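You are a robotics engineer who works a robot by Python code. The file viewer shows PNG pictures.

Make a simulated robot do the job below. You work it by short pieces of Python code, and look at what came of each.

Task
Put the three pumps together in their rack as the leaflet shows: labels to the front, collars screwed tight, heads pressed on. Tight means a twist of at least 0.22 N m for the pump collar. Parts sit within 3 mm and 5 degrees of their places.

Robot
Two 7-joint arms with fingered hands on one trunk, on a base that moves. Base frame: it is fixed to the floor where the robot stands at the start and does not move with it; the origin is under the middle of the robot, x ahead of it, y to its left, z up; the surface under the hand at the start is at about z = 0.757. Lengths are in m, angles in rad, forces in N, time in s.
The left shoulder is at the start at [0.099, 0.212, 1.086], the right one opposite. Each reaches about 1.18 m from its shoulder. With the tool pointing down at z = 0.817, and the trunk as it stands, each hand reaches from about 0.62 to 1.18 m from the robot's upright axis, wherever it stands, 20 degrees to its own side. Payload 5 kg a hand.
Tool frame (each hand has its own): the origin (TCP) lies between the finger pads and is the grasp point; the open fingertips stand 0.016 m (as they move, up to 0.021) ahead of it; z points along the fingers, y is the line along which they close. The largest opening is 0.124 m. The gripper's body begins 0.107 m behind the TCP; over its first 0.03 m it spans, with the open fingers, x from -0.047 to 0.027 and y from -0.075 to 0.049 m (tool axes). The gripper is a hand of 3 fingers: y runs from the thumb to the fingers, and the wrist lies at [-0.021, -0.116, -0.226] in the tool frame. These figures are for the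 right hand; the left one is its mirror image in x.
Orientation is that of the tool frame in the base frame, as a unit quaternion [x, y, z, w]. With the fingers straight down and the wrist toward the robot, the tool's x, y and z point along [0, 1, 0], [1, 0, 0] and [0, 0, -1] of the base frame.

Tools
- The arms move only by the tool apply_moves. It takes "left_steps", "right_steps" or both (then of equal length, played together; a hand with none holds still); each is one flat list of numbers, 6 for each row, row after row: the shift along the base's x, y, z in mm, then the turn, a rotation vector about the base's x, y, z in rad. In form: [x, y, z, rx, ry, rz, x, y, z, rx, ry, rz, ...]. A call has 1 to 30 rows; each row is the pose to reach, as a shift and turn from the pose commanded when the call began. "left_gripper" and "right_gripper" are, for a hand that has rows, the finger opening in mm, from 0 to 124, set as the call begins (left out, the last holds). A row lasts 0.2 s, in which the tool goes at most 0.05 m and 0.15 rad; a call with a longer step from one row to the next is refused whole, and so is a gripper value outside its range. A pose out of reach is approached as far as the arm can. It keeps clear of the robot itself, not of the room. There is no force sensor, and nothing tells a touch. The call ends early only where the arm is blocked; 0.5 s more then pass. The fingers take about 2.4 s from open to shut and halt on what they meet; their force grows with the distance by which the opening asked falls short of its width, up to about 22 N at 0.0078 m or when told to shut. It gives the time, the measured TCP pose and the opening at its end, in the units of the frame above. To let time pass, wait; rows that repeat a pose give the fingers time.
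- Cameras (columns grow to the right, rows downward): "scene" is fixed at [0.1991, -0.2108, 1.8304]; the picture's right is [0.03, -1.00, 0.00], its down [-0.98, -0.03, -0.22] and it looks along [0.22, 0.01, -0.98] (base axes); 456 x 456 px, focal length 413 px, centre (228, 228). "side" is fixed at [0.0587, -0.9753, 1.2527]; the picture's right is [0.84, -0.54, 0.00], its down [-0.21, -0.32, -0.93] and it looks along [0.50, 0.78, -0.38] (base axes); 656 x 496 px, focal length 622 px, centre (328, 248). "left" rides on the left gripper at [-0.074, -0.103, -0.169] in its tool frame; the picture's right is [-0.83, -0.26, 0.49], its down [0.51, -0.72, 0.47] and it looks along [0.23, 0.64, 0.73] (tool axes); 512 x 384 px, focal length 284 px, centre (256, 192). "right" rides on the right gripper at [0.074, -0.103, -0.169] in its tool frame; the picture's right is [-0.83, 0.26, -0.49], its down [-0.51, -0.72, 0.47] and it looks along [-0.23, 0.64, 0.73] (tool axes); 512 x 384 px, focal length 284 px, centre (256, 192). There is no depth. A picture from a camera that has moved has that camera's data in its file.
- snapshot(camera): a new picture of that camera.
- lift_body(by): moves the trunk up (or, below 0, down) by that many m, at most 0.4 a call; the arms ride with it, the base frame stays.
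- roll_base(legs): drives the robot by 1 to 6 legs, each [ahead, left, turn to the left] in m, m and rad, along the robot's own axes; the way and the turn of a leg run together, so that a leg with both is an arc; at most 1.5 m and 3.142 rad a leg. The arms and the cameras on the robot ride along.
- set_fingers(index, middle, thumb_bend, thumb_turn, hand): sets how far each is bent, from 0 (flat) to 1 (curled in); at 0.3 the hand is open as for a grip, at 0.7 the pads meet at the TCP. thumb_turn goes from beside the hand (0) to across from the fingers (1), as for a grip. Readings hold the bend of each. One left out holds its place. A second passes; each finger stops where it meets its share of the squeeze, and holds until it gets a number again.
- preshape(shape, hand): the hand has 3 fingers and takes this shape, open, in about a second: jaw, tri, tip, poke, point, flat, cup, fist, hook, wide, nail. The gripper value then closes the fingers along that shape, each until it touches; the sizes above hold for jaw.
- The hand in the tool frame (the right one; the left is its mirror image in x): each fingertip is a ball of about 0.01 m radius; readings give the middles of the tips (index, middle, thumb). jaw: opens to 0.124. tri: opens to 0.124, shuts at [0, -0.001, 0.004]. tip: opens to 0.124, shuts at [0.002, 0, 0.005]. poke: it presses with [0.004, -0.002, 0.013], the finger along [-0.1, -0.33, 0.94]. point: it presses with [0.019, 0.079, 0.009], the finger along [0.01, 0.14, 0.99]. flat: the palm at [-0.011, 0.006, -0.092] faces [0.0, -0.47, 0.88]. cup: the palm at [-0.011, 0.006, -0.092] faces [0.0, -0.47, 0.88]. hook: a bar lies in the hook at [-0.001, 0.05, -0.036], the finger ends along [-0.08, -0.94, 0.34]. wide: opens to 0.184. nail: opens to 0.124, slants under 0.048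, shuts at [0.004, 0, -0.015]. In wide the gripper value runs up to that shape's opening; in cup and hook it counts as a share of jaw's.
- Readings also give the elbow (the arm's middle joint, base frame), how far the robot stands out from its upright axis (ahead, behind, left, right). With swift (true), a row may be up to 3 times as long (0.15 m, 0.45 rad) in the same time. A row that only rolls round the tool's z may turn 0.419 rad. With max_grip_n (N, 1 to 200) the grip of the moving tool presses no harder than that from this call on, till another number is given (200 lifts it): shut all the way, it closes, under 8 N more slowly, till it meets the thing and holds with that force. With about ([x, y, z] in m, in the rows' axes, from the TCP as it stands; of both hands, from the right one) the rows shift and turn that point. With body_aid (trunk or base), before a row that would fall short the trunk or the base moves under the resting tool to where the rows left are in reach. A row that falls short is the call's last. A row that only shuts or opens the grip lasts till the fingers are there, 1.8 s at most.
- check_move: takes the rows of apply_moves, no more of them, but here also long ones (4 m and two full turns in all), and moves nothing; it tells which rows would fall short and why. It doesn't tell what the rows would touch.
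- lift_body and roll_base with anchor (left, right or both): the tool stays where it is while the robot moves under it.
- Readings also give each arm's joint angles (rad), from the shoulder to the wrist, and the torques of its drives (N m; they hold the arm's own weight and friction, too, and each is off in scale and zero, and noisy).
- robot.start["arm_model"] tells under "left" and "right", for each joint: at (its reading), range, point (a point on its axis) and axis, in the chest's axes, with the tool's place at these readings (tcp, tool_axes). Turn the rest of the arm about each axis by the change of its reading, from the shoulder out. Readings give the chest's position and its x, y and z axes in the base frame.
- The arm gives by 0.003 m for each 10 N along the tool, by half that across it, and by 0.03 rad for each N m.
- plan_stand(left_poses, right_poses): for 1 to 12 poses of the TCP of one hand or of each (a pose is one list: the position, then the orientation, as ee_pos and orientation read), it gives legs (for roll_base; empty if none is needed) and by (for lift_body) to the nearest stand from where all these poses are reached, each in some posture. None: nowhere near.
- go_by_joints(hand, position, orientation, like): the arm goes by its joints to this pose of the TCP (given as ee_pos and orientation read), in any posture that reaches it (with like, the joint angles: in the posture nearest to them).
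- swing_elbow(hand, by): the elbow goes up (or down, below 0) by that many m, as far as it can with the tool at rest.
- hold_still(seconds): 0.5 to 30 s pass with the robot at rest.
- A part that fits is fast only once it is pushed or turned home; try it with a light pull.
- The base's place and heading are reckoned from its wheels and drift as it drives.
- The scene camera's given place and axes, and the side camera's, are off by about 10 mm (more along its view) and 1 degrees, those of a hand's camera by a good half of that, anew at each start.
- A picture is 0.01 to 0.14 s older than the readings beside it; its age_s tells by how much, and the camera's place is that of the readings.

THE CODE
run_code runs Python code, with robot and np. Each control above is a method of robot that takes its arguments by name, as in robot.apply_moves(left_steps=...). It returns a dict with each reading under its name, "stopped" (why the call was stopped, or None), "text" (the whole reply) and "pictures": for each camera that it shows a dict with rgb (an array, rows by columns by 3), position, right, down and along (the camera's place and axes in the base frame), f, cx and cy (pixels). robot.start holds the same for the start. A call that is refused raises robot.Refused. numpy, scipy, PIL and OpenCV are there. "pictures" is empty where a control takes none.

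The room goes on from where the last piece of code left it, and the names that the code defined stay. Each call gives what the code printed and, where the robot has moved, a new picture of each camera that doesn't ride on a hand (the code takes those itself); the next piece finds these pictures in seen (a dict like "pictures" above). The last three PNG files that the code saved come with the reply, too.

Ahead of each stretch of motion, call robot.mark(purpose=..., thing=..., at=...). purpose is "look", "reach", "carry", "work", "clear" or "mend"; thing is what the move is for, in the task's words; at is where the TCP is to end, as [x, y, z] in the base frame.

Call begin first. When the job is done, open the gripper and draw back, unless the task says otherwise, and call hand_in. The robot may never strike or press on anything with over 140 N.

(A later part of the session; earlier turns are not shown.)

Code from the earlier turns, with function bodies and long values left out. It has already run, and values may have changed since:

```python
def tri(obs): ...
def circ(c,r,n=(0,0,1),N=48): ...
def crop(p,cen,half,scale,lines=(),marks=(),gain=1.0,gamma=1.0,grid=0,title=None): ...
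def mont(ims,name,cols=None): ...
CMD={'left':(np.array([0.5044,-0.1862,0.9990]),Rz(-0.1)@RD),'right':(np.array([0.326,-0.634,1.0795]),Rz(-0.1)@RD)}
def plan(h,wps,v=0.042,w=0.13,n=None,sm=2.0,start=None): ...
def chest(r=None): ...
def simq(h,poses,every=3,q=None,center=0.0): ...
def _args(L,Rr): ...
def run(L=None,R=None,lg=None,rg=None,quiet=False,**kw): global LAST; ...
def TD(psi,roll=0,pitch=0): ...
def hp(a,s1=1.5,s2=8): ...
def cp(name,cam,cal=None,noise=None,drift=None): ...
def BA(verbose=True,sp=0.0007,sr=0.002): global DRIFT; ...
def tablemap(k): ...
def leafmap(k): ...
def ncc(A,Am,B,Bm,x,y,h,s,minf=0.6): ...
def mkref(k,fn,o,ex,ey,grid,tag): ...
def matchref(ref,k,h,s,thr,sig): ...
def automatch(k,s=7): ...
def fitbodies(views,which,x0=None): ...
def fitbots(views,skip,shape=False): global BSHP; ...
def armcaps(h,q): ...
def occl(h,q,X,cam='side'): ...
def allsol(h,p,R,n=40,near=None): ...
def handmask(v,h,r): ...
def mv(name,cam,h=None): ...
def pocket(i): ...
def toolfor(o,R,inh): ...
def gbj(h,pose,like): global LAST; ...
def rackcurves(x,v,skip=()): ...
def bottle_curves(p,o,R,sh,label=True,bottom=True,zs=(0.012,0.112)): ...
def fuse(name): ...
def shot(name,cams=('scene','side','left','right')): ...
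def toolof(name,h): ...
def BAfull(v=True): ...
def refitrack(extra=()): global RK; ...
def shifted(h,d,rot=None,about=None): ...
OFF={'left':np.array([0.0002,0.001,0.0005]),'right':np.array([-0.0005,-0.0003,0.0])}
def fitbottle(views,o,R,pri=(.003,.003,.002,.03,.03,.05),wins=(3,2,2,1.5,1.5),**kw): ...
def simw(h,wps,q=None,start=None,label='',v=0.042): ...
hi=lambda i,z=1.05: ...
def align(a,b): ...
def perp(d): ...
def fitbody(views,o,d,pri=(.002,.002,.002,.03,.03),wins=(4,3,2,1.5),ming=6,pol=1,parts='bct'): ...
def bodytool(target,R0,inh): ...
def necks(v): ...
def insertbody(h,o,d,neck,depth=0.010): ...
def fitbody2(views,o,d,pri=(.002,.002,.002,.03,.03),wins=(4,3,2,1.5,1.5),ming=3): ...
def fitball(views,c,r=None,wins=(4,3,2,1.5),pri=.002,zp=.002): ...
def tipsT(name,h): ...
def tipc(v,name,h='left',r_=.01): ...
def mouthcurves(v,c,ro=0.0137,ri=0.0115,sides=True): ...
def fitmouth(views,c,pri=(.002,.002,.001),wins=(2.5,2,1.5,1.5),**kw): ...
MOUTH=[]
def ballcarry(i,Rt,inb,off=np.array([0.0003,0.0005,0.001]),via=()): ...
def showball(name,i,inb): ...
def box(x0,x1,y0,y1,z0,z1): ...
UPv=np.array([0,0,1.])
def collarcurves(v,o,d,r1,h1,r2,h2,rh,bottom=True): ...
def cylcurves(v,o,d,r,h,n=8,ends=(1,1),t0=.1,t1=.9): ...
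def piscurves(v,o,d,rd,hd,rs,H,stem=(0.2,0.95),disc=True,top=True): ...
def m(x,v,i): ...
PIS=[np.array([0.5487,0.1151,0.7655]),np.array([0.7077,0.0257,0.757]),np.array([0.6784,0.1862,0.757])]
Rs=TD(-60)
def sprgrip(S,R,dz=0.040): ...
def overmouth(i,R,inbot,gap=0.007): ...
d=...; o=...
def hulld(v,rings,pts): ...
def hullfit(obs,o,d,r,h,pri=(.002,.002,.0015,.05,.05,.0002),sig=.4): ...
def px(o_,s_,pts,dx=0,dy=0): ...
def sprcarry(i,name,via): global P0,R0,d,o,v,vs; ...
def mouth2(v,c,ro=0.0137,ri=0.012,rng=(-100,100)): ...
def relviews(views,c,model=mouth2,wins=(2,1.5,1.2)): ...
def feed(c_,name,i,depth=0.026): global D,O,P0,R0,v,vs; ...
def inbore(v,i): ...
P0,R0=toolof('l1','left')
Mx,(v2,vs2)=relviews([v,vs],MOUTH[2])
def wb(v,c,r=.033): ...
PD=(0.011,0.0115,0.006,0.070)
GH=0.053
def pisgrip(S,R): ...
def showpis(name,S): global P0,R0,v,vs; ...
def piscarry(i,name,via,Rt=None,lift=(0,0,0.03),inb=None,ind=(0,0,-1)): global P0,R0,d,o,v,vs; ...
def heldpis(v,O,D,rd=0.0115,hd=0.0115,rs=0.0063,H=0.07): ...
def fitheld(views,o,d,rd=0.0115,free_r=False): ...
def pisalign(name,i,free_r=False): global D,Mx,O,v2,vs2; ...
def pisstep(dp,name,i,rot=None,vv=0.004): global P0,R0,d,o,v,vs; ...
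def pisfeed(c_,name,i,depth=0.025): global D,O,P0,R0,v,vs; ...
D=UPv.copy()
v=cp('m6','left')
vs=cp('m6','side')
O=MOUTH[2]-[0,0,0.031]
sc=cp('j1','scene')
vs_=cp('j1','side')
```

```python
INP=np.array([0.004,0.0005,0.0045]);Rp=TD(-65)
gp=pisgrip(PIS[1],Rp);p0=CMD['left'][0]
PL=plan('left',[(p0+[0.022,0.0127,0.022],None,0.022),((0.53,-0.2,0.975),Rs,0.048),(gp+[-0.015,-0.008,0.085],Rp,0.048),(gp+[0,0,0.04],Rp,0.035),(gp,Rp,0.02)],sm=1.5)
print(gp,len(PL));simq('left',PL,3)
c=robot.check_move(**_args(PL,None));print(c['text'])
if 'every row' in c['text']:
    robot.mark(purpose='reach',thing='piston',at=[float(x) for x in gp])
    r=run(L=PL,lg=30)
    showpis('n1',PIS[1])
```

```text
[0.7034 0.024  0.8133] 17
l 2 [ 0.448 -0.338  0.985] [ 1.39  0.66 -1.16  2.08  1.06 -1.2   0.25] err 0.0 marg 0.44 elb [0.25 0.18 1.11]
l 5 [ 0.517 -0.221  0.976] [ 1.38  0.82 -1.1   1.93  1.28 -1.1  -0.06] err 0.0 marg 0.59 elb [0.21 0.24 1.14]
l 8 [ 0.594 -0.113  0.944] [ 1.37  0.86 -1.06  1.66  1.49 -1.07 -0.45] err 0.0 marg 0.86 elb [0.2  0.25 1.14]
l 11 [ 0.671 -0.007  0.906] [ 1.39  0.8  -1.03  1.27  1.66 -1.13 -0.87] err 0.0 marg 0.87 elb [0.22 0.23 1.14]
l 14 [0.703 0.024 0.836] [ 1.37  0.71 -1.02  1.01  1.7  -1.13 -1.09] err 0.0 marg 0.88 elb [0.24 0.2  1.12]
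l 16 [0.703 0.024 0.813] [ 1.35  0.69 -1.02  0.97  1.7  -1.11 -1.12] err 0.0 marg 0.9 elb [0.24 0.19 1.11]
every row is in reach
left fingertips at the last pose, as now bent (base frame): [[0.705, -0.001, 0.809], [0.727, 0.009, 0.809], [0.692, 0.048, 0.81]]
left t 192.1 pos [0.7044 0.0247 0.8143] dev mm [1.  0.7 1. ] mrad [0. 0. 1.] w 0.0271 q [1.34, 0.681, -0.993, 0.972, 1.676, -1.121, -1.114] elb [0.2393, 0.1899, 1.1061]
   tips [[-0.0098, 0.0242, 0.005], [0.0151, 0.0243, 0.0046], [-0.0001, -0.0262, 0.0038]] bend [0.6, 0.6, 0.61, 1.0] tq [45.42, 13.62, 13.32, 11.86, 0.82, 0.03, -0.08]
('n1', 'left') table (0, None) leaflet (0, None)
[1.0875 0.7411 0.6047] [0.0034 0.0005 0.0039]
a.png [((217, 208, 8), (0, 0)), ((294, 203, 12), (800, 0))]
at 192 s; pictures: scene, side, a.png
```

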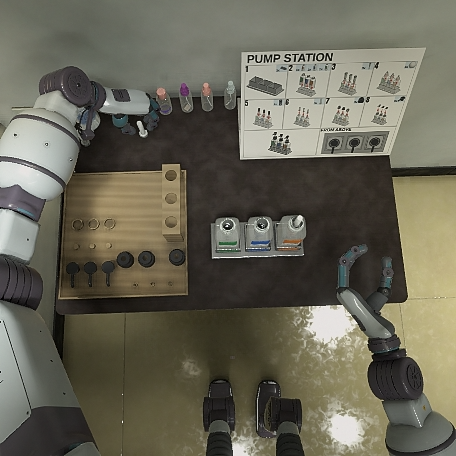

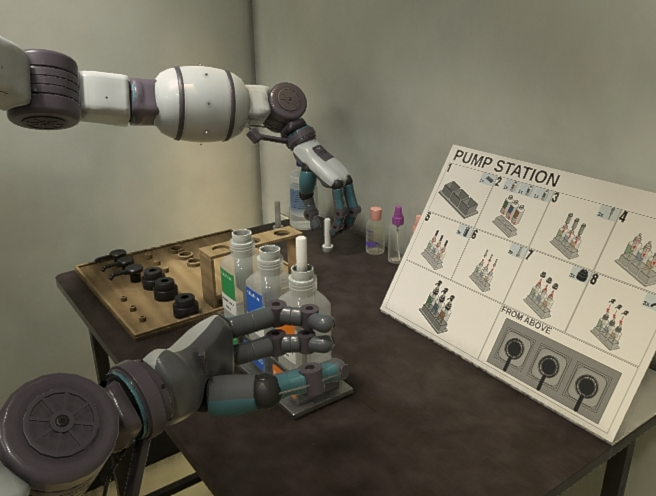

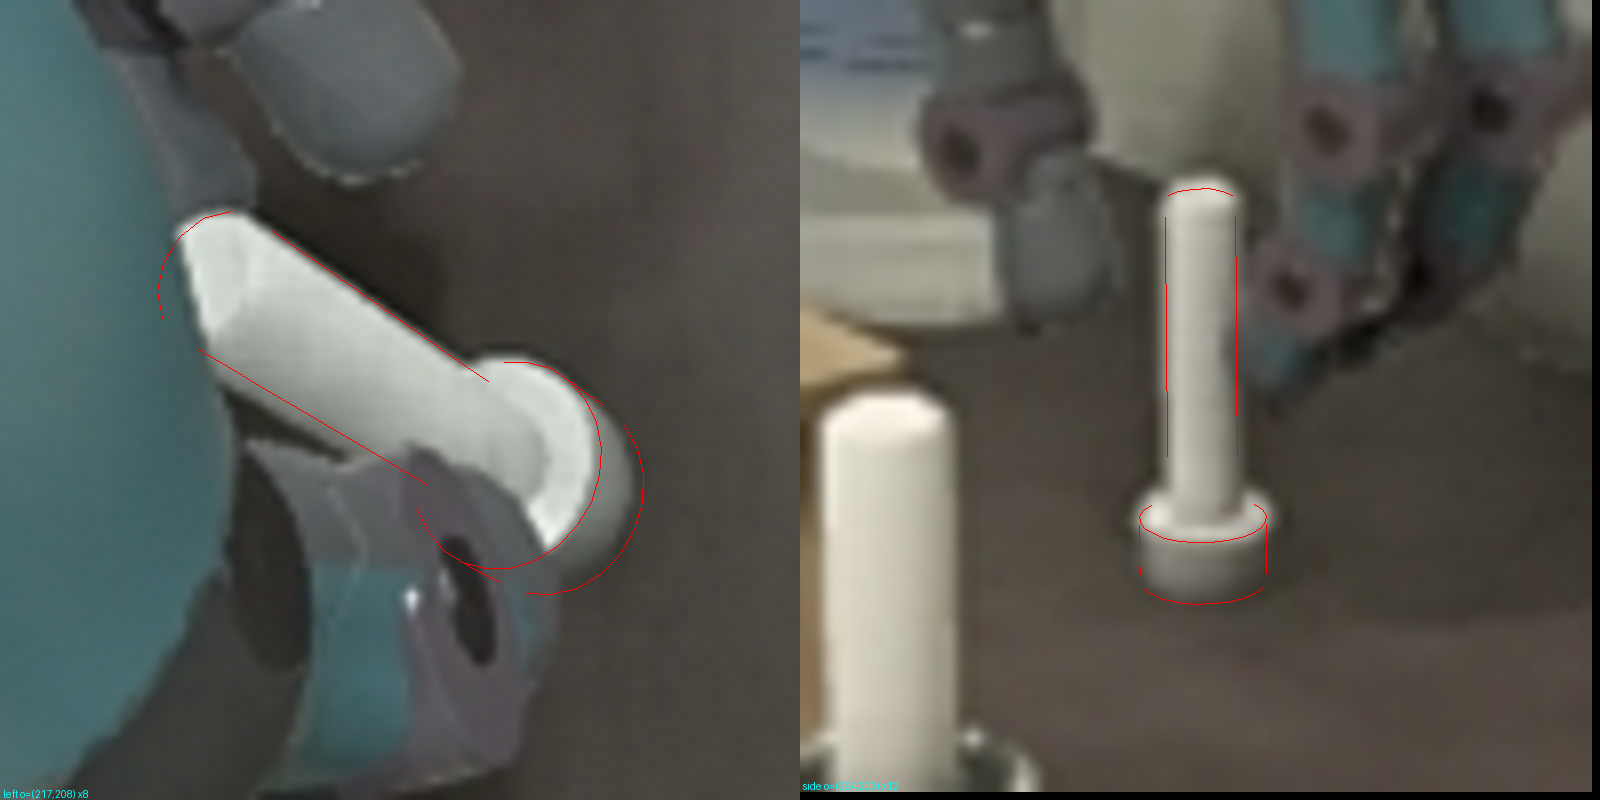

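```python
r=run(L=[CMD['left']]*4,lg=0,max_grip_n=5)
def pisalign(name,i,free_r=False):
    global Mx,O,D,v2,vs2
    w=mv(name,'left');w['mask'][222:244,238:262]=True
    Mx,(v2,vs2)=relviews([w,cp(name,'side')],MOUTH[i],model=lambda v,c:mouth2(v,c,rng=(-70,70)))
    O,D,rd,T=fitheld([v2,vs2],o,d,rd=0.0112,free_r=free_r);print('rel mouth',(O-Mx)*1000,'D',D,'in tool',R0.T@(O-P0),R0.T@D,rd)
    mont([crop(w,O+[0,0,.016],hf,s_,[c for c,_ in heldpis(w,O,D,rd)]+[(c,(0,255,255)) for c,_ in mouth2(w,Mx)],gamma=.9) for w,hf,s_ in((v2,(40,40),10),(vs2,(25,25),16))],'b.png')
def overmouth(i,R,inbot,gap=0.005):return MOUTH[i]+[0,0,gap]-R@inbot-OFF['left']
OFF['left']=np.array([0.0001,0.0008,0.001])
inbot=np.array([0.0035,0.0007,0.0571])
piscarry(1,'n2',[((0.67,-0.015,0.925),Rp,0.045),((0.52,-0.18,1.012),Rs,0.048)])
pisalign('n2',1)
```

```text
left t 194.0 pos [0.7043 0.0247 0.8142] dev mm [0.9 0.7 0.9] mrad [0. 0. 1.] w 0.0013 q [1.34, 0.682, -0.993, 0.972, 1.676, -1.121, -1.114] elb [0.2393, 0.1899, 1.1061]
   tips [[-0.009, 0.005, 0.0045], [0.0164, 0.0102, 0.0052], [-0.001, -0.0137, 0.0032]] bend [0.71, 0.7, 0.68, 1.0] tq [44.58, 13.0, 13.11, 11.46, 0.74, 0.06, -0.09]
[ 0.407  -0.2949  1.0006] 16
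l 3 [ 0.682 -0.001  0.896] [ 1.38  0.77 -1.    1.21  1.65 -1.15 -0.92] err 0.0 marg 0.85 elb [0.22 0.22 1.13]
l 7 [ 0.579 -0.115  0.978] [ 1.39  0.89 -1.04  1.72  1.49 -1.11 -0.4 ] err 0.0 marg 0.79 elb [0.19 0.26 1.15]
l 11 [ 0.462 -0.239  1.014] [ 1.41  0.85 -1.09  2.09  1.26 -1.15  0.09] err 0.0 marg 0.43 elb [0.21 0.25 1.15]
l 15 [ 0.407 -0.295  1.001] [ 1.38  0.78 -1.14  2.2   1.11 -1.19  0.27] err 0.0 marg 0.31 elb [0.22 0.22 1.13]
every row is in reach
left fingertips at the last pose, as now bent (base frame): [[0.401, -0.303, 0.997], [0.425, -0.295, 0.997], [0.399, -0.283, 0.999]]
left t 197.6 pos [ 0.4061 -0.2945  1.003 ] dev mm [-0.9  0.4  2.4] mrad [-2.  1. -4.] w 0.001 q [1.396, 0.785, -1.143, 2.206, 1.121, -1.183, 0.271] elb [0.2212, 0.2251, 1.1356]
   tips [[-0.0093, 0.0051, 0.0044], [0.0152, 0.0098, 0.0057], [-0.0015, -0.0131, 0.0046]] bend [0.71, 0.7, 0.69, 1.0] tq [34.16, 6.68, 15.89, 9.95, -0.59, 0.81, -0.1]
('n2', 'left') table (20, array([ 0.7, -0.8])) leaflet (1, array([ 3.7, -2.1]))
[0.4352 1.0806 1.373 ]
a.png [((227, 214, 8), (0, 0)), ((236, 199, 12), (800, 0))]
fit [(22, 22, 0.17), (37, 38, 0.21)]
left shift px [0.14 0.04]
side shift px [ 0.24 -0.08]
mouth [ 0.4104 -0.2928  0.9394] [-0.0434  0.156  -0.0864]
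fit [(44, 66, 0.13), (38, 56, 0.29)]
[ 0.7  1.2  0.8 -4.7  1.8  0. ] [0.14 0.13 0.18 3.51 6.22 0.  ]
rel mouth [1.011  1.2609 6.2688] D [-0.0003 -0.0031  1.    ] in tool [ 0.0047 -0.      0.0563] [-0.0039  0.0032 -1.    ] 0.0112
b.png [((236, 226, 10), (0, 0)), ((244, 208, 16), (800, 0))]
at 198 s; pictures: scene, side, a.png, b.png
```

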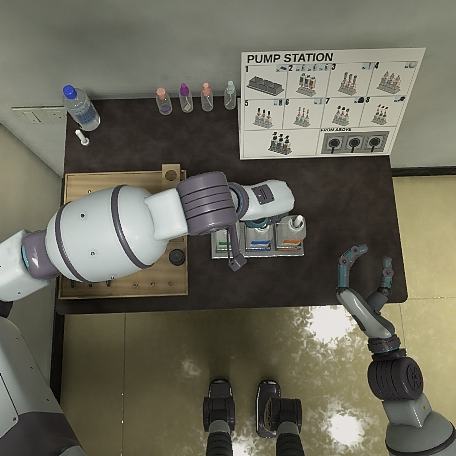

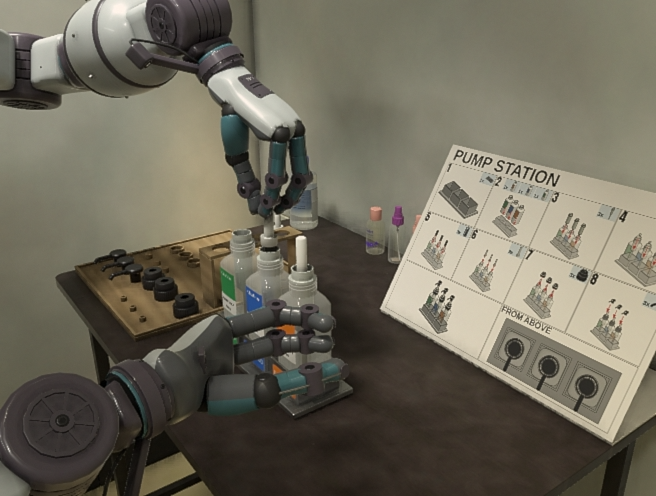

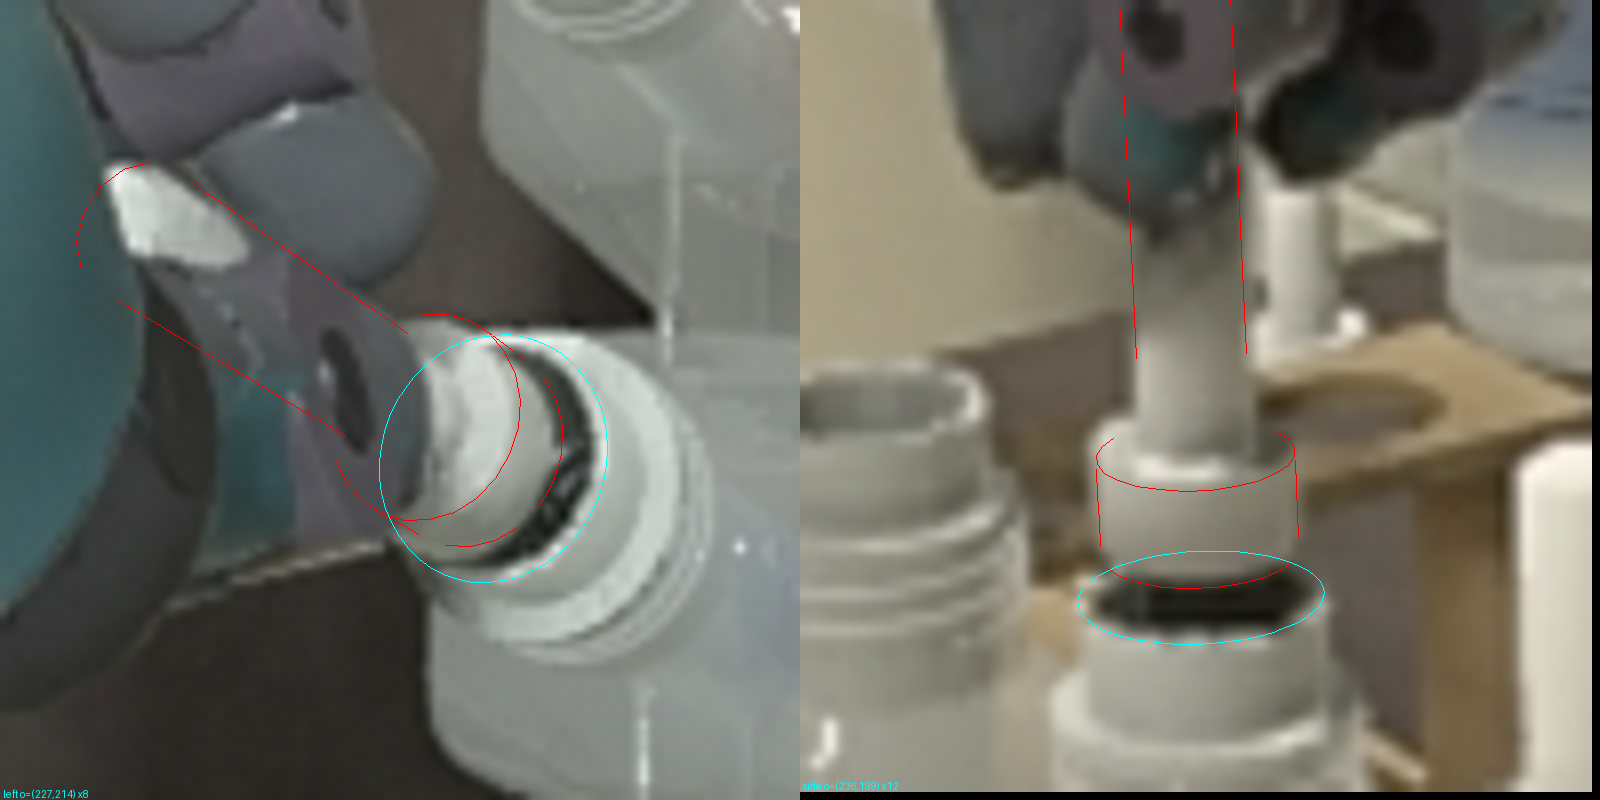

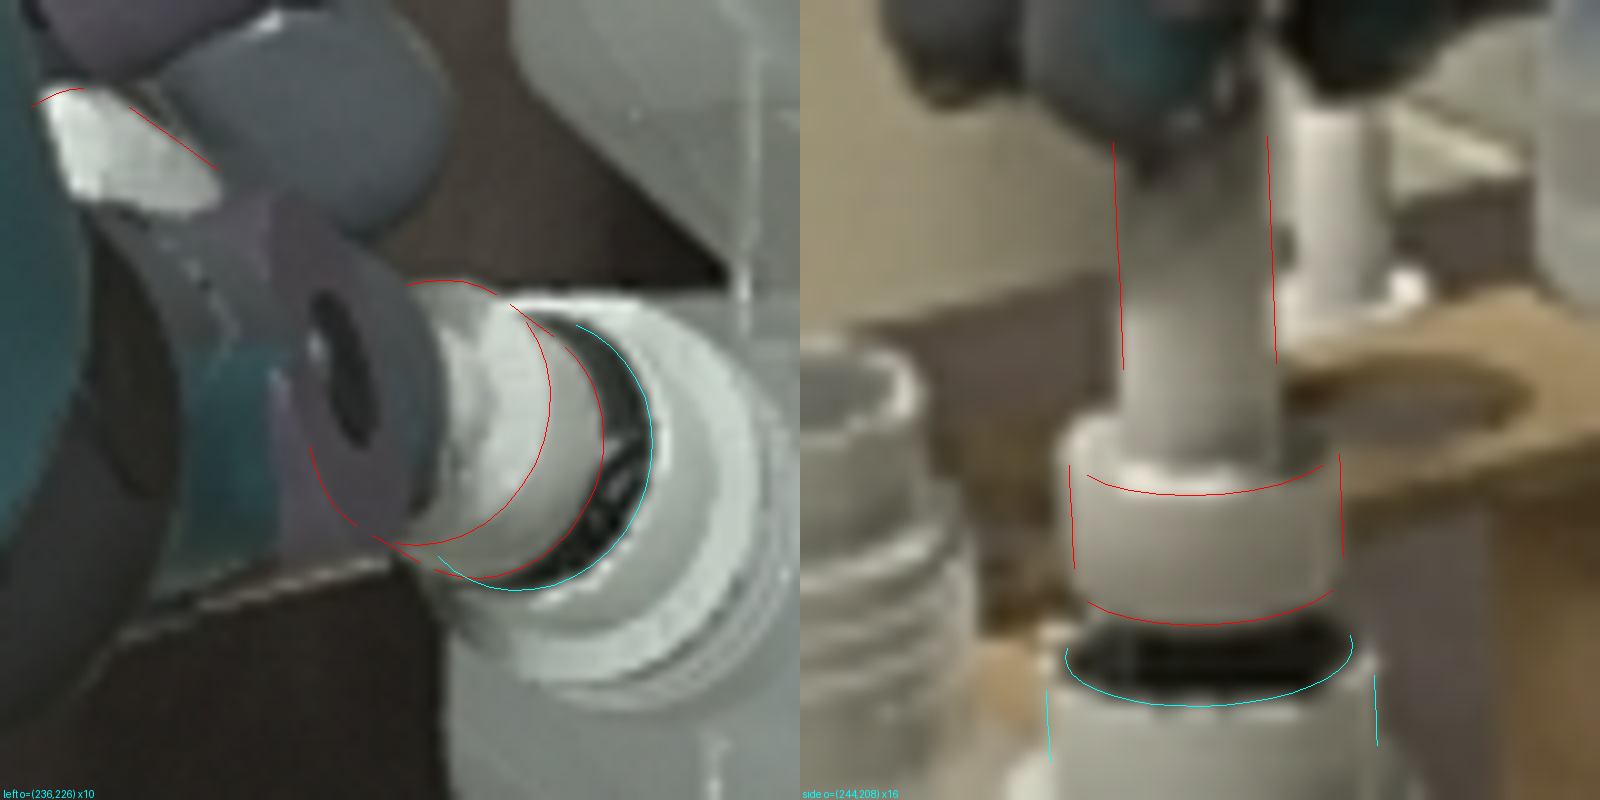

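```python
MOUTH[1]=Mx
pisstep([-0.0009,-0.0013,-0.0035],'n3',1)
pisalign('n3',1)
e=(Mx-O)*[1,1,0]
if np.linalg.norm(e)<0.0009:pisfeed(0.8*e,'n4',1,depth=(O-Mx)[2]+0.0285)
```

```text
left t 198.3 pos [ 0.4049 -0.295   0.9994] dev mm [-1.2  1.2  2.3] mrad [-2.  1. -4.] w 0.001 q [1.389, 0.784, -1.145, 2.206, 1.114, -1.18, 0.272] elb [0.2216, 0.2234, 1.1299]
   tips [[-0.0093, 0.0051, 0.0044], [0.0152, 0.0098, 0.0057], [-0.0015, -0.0131, 0.0046]] bend [0.71, 0.7, 0.69, 1.0] tq [33.75, 7.89, 15.29, 9.15, -0.63, 0.88, -0.08]
('n3', 'left') table (19, array([-0.1, -1.1])) leaflet (1, array([ 2.6, -2.9]))
[-0.1789  1.1219  1.5144]
fit [(19, 22, 0.19), (37, 38, 0.27)]
left shift px [0.16 0.1 ]
side shift px [ 0.37 -0.1 ]
mouth [ 0.4101 -0.2931  0.9393] [-0.3264 -0.2275 -0.0912]
fit [(45, 66, 0.14), (43, 56, 0.33)]
[ 0.1  0.2  0.2 -4.3  0.2  0. ] [0.13 0.13 0.18 3.47 5.98 0.  ]
rel mouth [-0.0773  0.4386  3.2088] D [-0.0013 -0.0071  1.    ] in tool [ 0.0049 -0.0002  0.0561] [-0.0062  0.0068 -1.    ] 0.0112
b.png [((236, 226, 10), (0, 0)), ((244, 210, 16), (800, 0))]
left t 200.0 pos [ 0.405  -0.2945  0.9663] dev mm [-1.2  2.1  0.9] mrad [-3.  3. -4.] w 0.001 q [1.344, 0.785, -1.166, 2.189, 1.065, -1.143, 0.255] elb [0.2108, 0.2245, 1.1143]
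   tips [[-0.0093, 0.0051, 0.0044], [0.0152, 0.0098, 0.0057], [-0.0015, -0.0131, 0.0046]] bend [0.71, 0.7, 0.69, 1.0] tq [33.53, 7.91, 15.37, 10.81, -0.57, 0.92, -0.08]
('n4', 'left') table (19, array([-0.4, -0.8])) leaflet (3, array([ 0.7, -3.1]))
[0.3159 1.3801 0.6838]
a.png [((210, 205, 8), (0, 0)), ((236, 205, 12), (800, 0))]
at 200 s; pictures: scene, side, b.png, a.png
```

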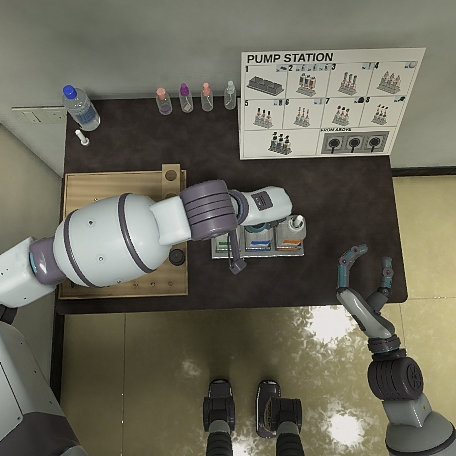

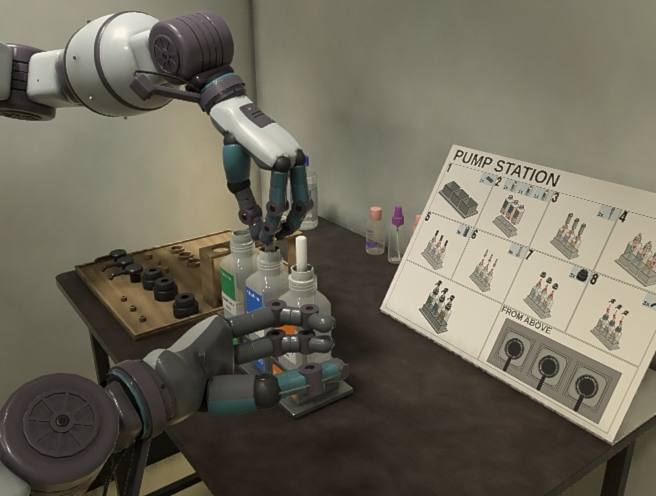

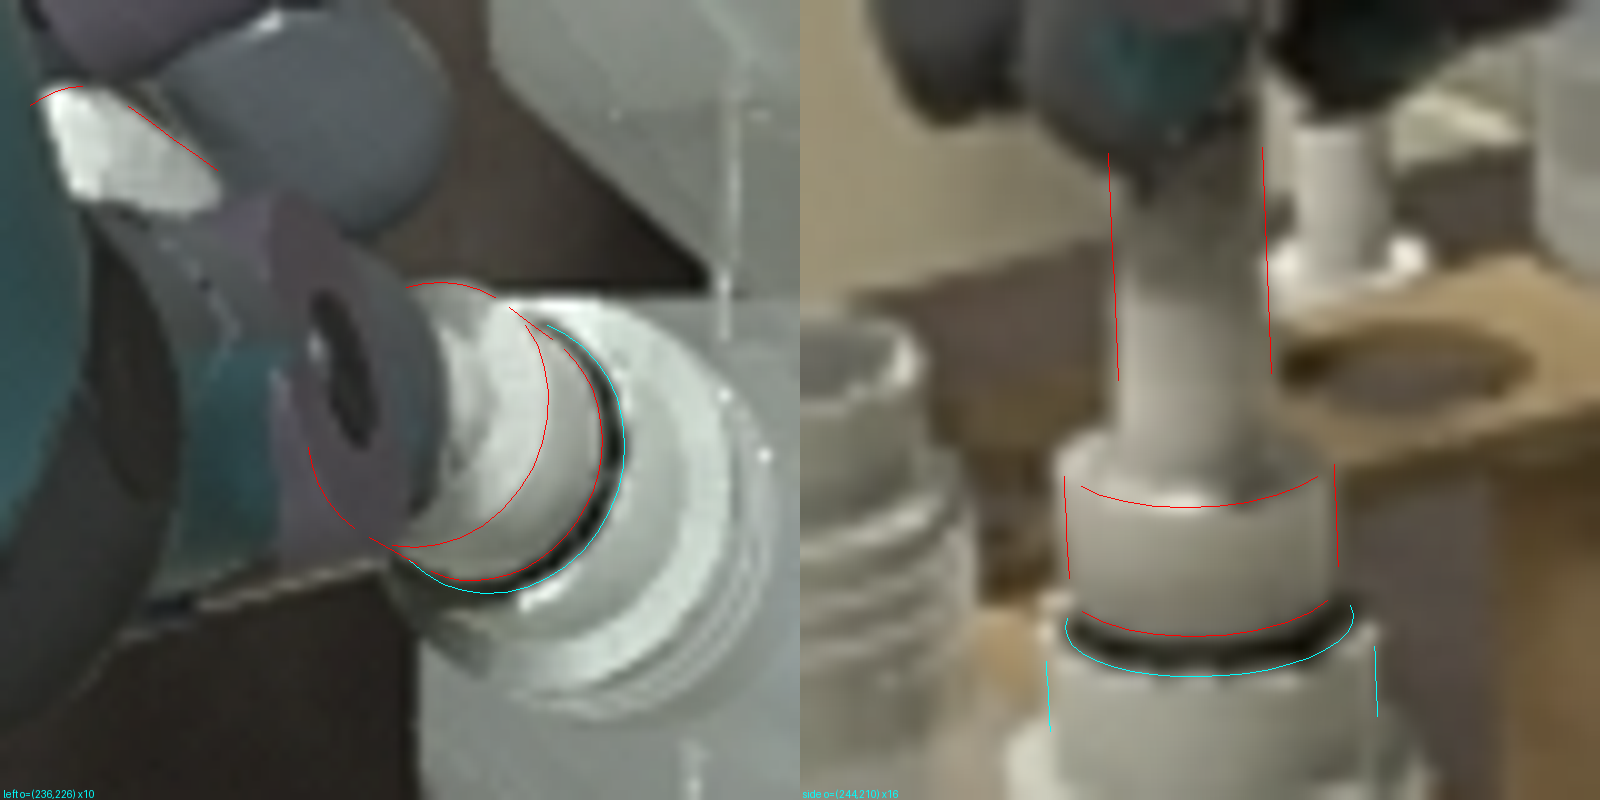

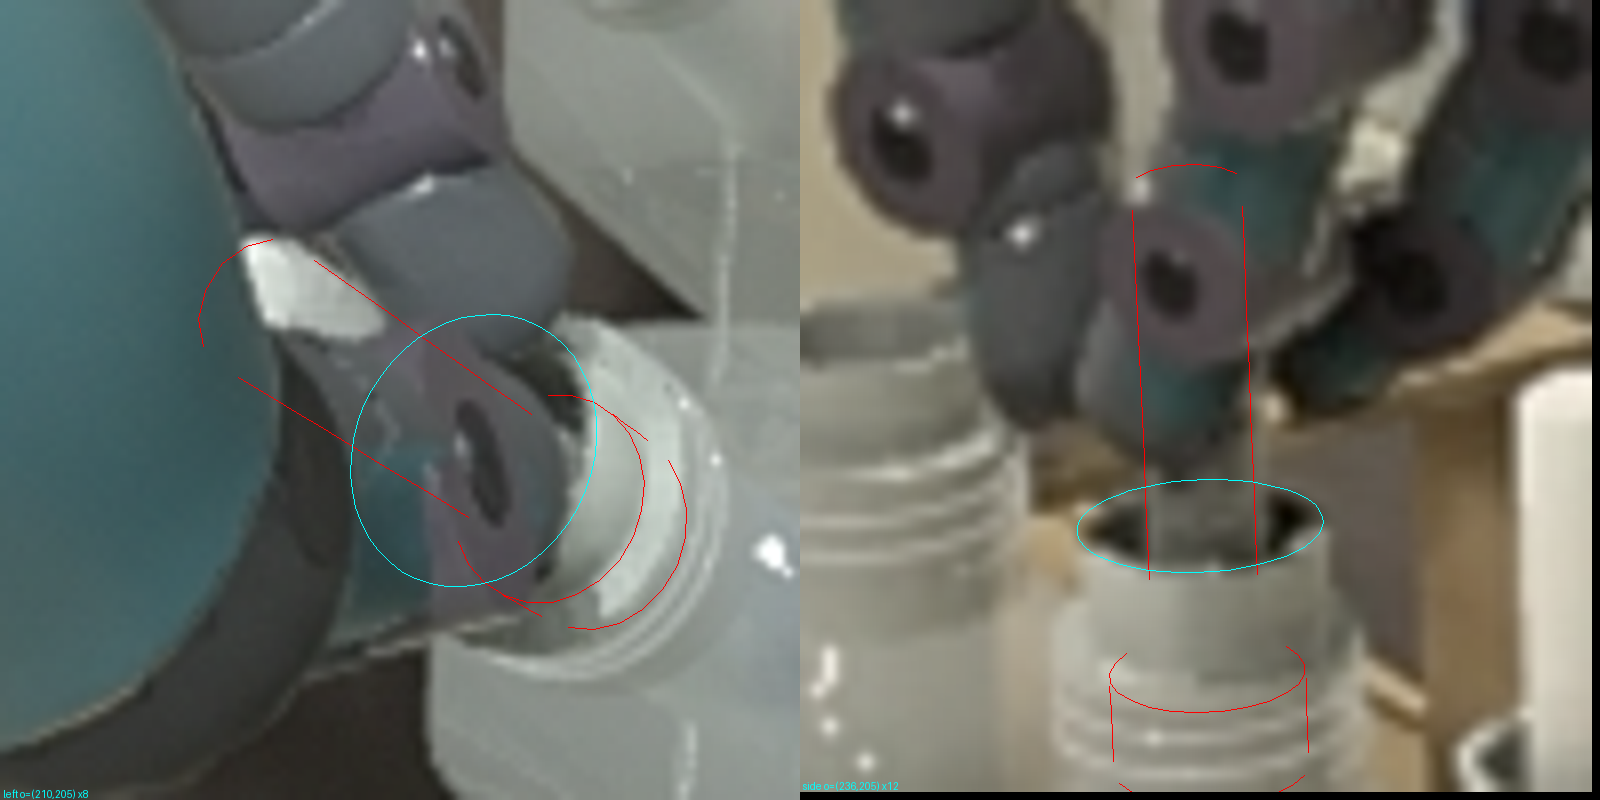

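```python
robot.mark(purpose='clear',thing='piston',at=[float(x) for x in CMD['left'][0]])
r=run(L=[CMD['left']]*2,lg=28)
shot('n5',('scene','side','left'));automatch(('n5','left'));BAfull(None)
v=cp('n5','left');vs=cp('n5','side');O=MOUTH[1]-[0,0,0.030]
mont([crop(w,MOUTH[1]+[0,0,.015],hf,s_,[c for c,_ in piscurves(w,O,UPv,*PD,disc=False,stem=(.35,1))]+[(circ(MOUTH[1],.0137),(0,255,255))],gamma=.8) for w,hf,s_ in((v,(50,50),8),(vs,(33,33),12))],'b.png')
Rp=TD(-82,0,-4);INP=np.array([0.0035,0.0005,0.0045])
gp=pisgrip(PIS[2],Rp);p0=CMD['left'][0]
PL=plan('left',[(p0+[0.022,0.0127,0.022],None,0.022),((0.53,-0.08,0.975),TD(-68),0.048),(gp+[-0.035,-0.015,0.085],Rp,0.048),(gp+[-0.008,0,0.04],Rp,0.035),(gp,Rp,0.018)],sm=1.5)
print(gp,len(PL));simq('left',PL,3)
c=robot.check_move(**_args(PL,None));print(c['text'])
```

```text
left t 201.8 pos [ 0.405  -0.2945  0.9666] dev mm [-1.2  2.1  1.2] mrad [-2.  1. -4.] w 0.0267 q [1.344, 0.785, -1.166, 2.189, 1.065, -1.143, 0.255] elb [0.2108, 0.2245, 1.1143]
   tips [[-0.0094, 0.0226, 0.0052], [0.0146, 0.0238, 0.0044], [-0.0005, -0.0246, 0.0036]] bend [0.61, 0.61, 0.61, 1.0] tq [32.97, 8.01, 15.21, 10.14, -0.56, 0.91, -0.04]
('n5', 'left') table (20, array([-0.4, -0.9])) leaflet (3, array([ 0.9, -3.3]))
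b.png [((210, 205, 8), (0, 0)), ((236, 205, 12), (800, 0))]
[0.6745 0.1854 0.8132] 18
l 2 [ 0.442 -0.256  0.986] [ 1.38  0.84 -1.13  2.12  1.2  -1.12  0.12] err 0.0 marg 0.39 elb [0.2  0.24 1.14]
l 5 [ 0.504 -0.131  0.978] [ 1.38  0.98 -1.08  1.92  1.5  -1.07 -0.35] err 0.0 marg 0.6 elb [0.16 0.29 1.16]
l 8 [ 0.562 -0.007  0.953] [ 1.35  1.02 -1.04  1.64  1.73 -1.13 -0.83] err 0.0 marg 0.88 elb [0.14 0.3  1.17]
l 11 [0.616 0.117 0.915] [ 1.37  0.97 -1.01  1.25  1.85 -1.28 -1.3 ] err 0.0 marg 0.73 elb [0.16 0.29 1.16]
l 14 [0.665 0.184 0.853] [ 1.42  0.8  -1.01  0.8   1.85 -1.38 -1.64] err 0.0 marg 0.63 elb [0.22 0.23 1.15]
l 17 [0.674 0.185 0.813] [ 1.42  0.72 -1.02  0.64  1.85 -1.37 -1.74] err 0.0 marg 0.6 elb [0.24 0.2  1.13]
every row is in reach
left fingertips at the last pose, as now bent (base frame): [[0.669, 0.162, 0.809], [0.693, 0.164, 0.81], [0.671, 0.211, 0.81]]
at 202 s; pictures: scene, side, b.png
```

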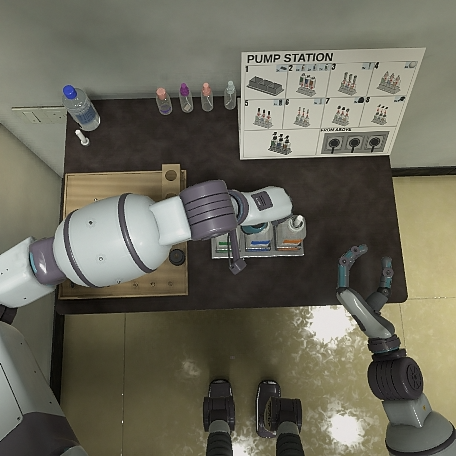

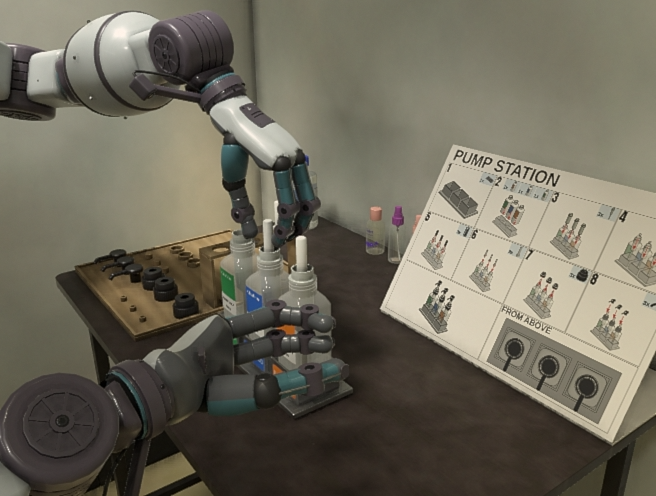

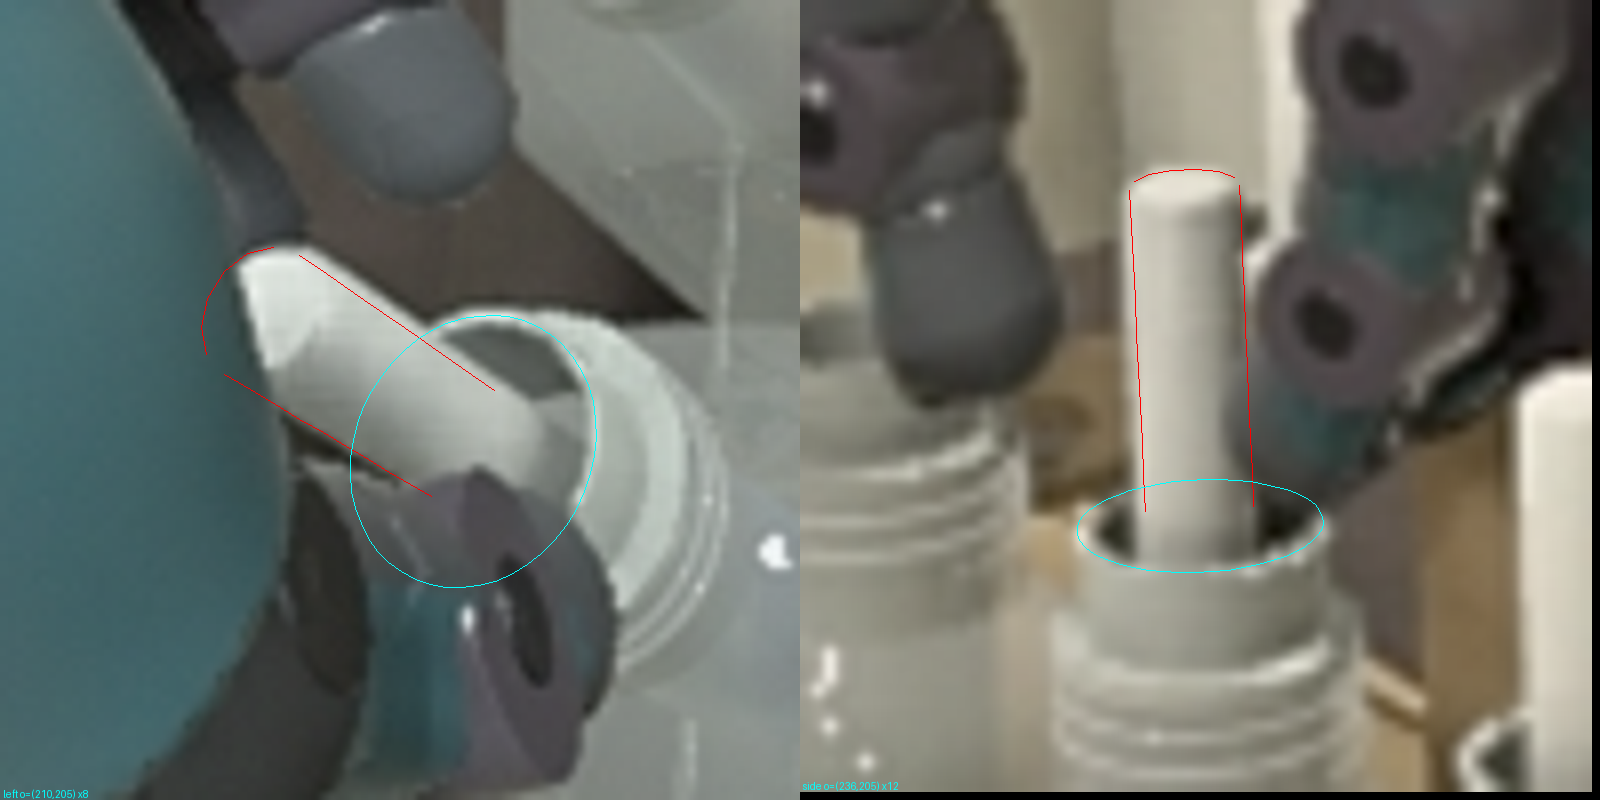

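```python
robot.mark(purpose='reach',thing='piston',at=[float(x) for x in gp])
r=run(L=PL)
showpis('o1',PIS[2])
```

```text
left t 205.8 pos [0.6733 0.1856 0.8138] dev mm [-1.2  0.2  0.6] mrad [-1.  2. -1.] w 0.0267 q [1.4, 0.719, -0.963, 0.642, 1.81, -1.388, -1.735] elb [0.2411, 0.2026, 1.1302]
   tips [[-0.0094, 0.0226, 0.0052], [0.0146, 0.0238, 0.0044], [-0.0005, -0.0246, 0.0036]] bend [0.61, 0.61, 0.61, 1.0] tq [43.89, 15.53, 9.12, 10.68, 0.84, -0.55, -0.1]
('o1', 'left') table (0, None) leaflet (1, array([ 2.2, -0.1]))
[-0.0792  1.1469  0.364 ] [0.0037 0.0009 0.0039]
a.png [((218, 207, 8), (0, 0)), ((245, 184, 12), (800, 0))]
at 206 s; pictures: scene, side, a.png
```

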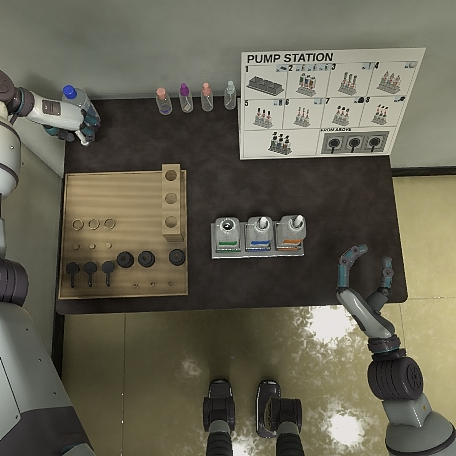

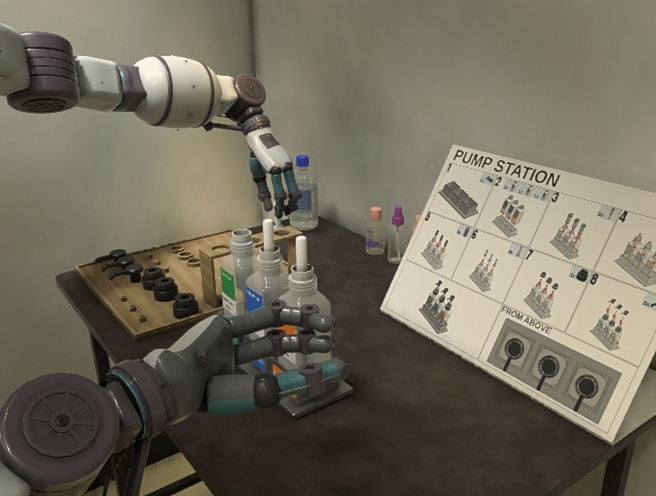

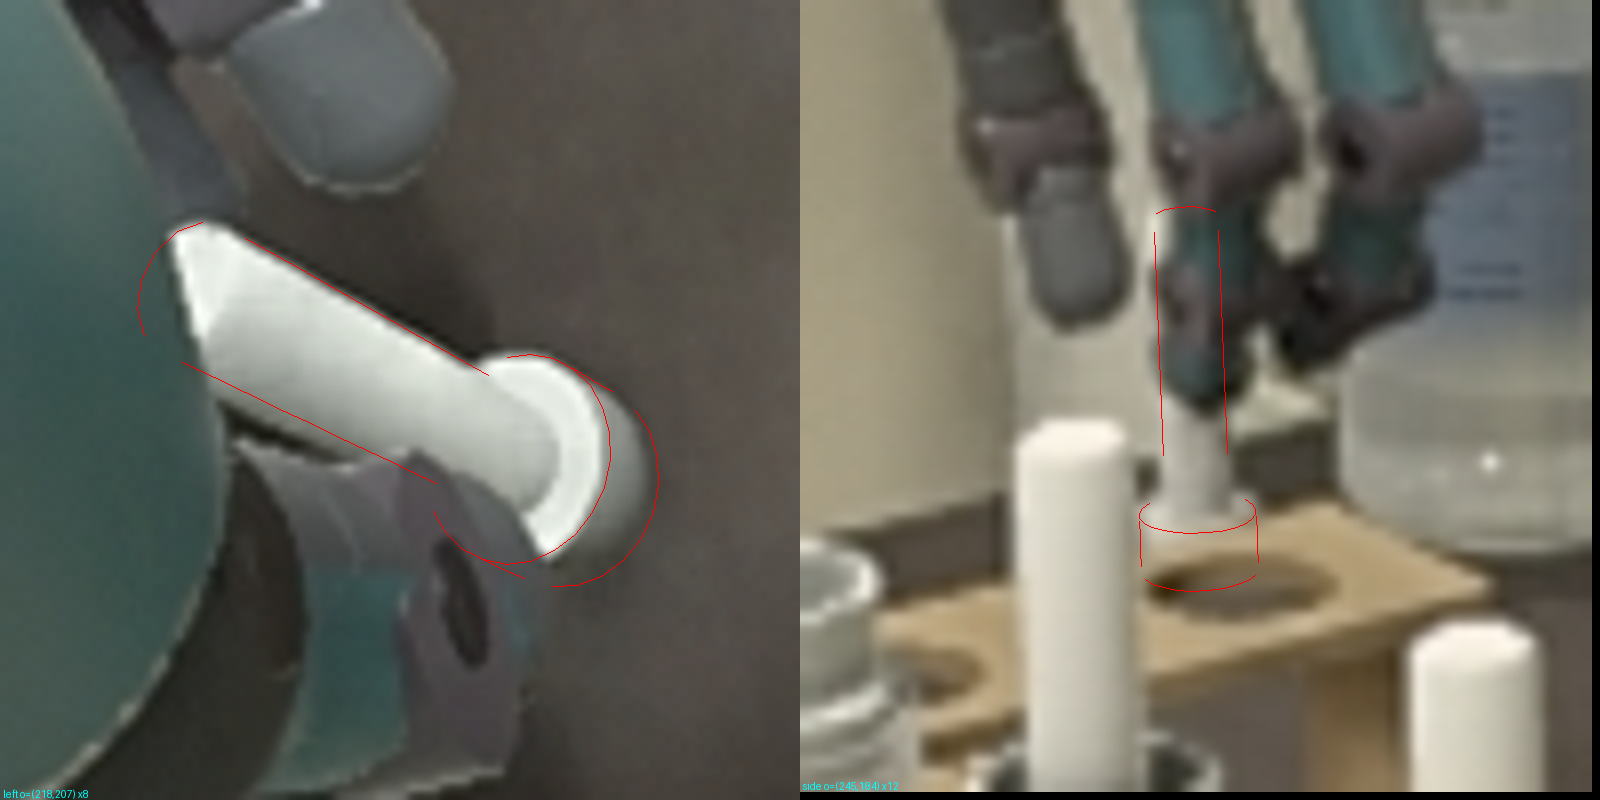

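```python
r=run(L=[CMD['left']]*4,lg=0,max_grip_n=5)
ind=Rp.T@UPv;inb=np.array([0.0045,0.0003,0.0039])-ind*GH;print(inb,ind)
OFF['left']=np.array([0.0002,0.001,0.0012])
piscarry(0,'o2',[((0.62,0.13,0.925),TD(-77,0,-4),0.045),((0.48,-0.10,1.012),TD(-62,0,-4),0.048)],Rt=TD(-60,0,-4),lift=np.array([-0.003,0,0.03]),inb=inb,ind=ind)
pisalign('o2',0)
```

```text
left t 207.8 pos [0.6733 0.1856 0.8139] dev mm [-1.2  0.2  0.7] mrad [1. 2. 1.] w 0.001 q [1.398, 0.719, -0.963, 0.646, 1.808, -1.386, -1.733] elb [0.2401, 0.2008, 1.1292]
   tips [[-0.0085, 0.0055, 0.0046], [0.0149, 0.011, 0.0056], [-0.0002, -0.0134, 0.0027]] bend [0.71, 0.69, 0.68, 1.0] tq [44.19, 15.13, 10.36, 10.62, 0.88, -0.56, -0.02]
[0.0008 0.0003 0.0568] [ 0.0698  0.     -0.9976]
[ 0.4019 -0.2196  0.9999] 17
l 3 [0.644 0.155 0.888] [ 1.35  0.89 -0.95  1.05  1.82 -1.33 -1.44] err 0.0 marg 0.67 elb [0.19 0.26 1.15]
l 7 [0.557 0.027 0.964] [ 1.3   1.08 -0.96  1.67  1.7  -1.12 -0.84] err 0.0 marg 0.84 elb [0.12 0.32 1.17]
l 11 [ 0.468 -0.119  1.012] [ 1.34  1.07 -1.01  2.09  1.39 -1.08 -0.18] err 0.0 marg 0.42 elb [0.13 0.31 1.18]
l 15 [ 0.403 -0.219  1.003] [ 1.33  0.95 -1.08  2.27  1.14 -1.15  0.16] err 0.0 marg 0.24 elb [0.17 0.28 1.15]
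l 16 [ 0.402 -0.22   1.   ] [ 1.33  0.94 -1.08  2.27  1.13 -1.15  0.17] err 0.0 marg 0.24 elb [0.17 0.28 1.15]
every row is in reach
left fingertips at the last pose, as now bent (base frame): [[0.397, -0.228, 0.995], [0.42, -0.221, 0.997], [0.395, -0.208, 0.998]]
left t 211.6 pos [ 0.4016 -0.2196  0.9999] dev mm [-0.3 -0.  -0. ] mrad [-2. -1. -6.] w 0.001 q [1.354, 0.953, -1.105, 2.271, 1.14, -1.131, 0.164] elb [0.1672, 0.2819, 1.1515]
   tips [[-0.0085, 0.0055, 0.0046], [0.0149, 0.011, 0.0056], [-0.0002, -0.0134, 0.0027]] bend [0.71, 0.69, 0.68, 1.0] tq [30.67, 10.89, 15.25, 8.87, -0.39, 0.85, -0.12]
('o2', 'left') table (21, array([-0.9, -1.4])) leaflet (10, array([ 1.1, -3.1]))
[0.5351 0.1058 0.1572]
a.png [((228, 213, 8), (0, 0)), ((208, 185, 12), (800, 0))]
fit [(22, 22, 0.16), (38, 38, 0.24)]
left shift px [0.18 0.  ]
side shift px [ 0.42 -0.14]
mouth [ 0.4057 -0.216   0.9397] [-0.717   0.5011  0.1623]
fit [(52, 66, 0.11), (19, 56, 0.19)]
[  1.3   2.6   0.7 -45.   26.1   0. ] [0.17 0.11 0.22 3.35 6.54 0.  ]
rel mouth [2.33   1.0646 4.5305] D [-0.0254 -0.0423  0.9988] in tool [ 0.0033 -0.0013  0.0562] [ 0.0249  0.0261 -0.9994] 0.0112
b.png [((237, 227, 10), (0, 0)), ((217, 193, 16), (800, 0))]
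at 212 s; pictures: scene, side, a.png, b.png
```

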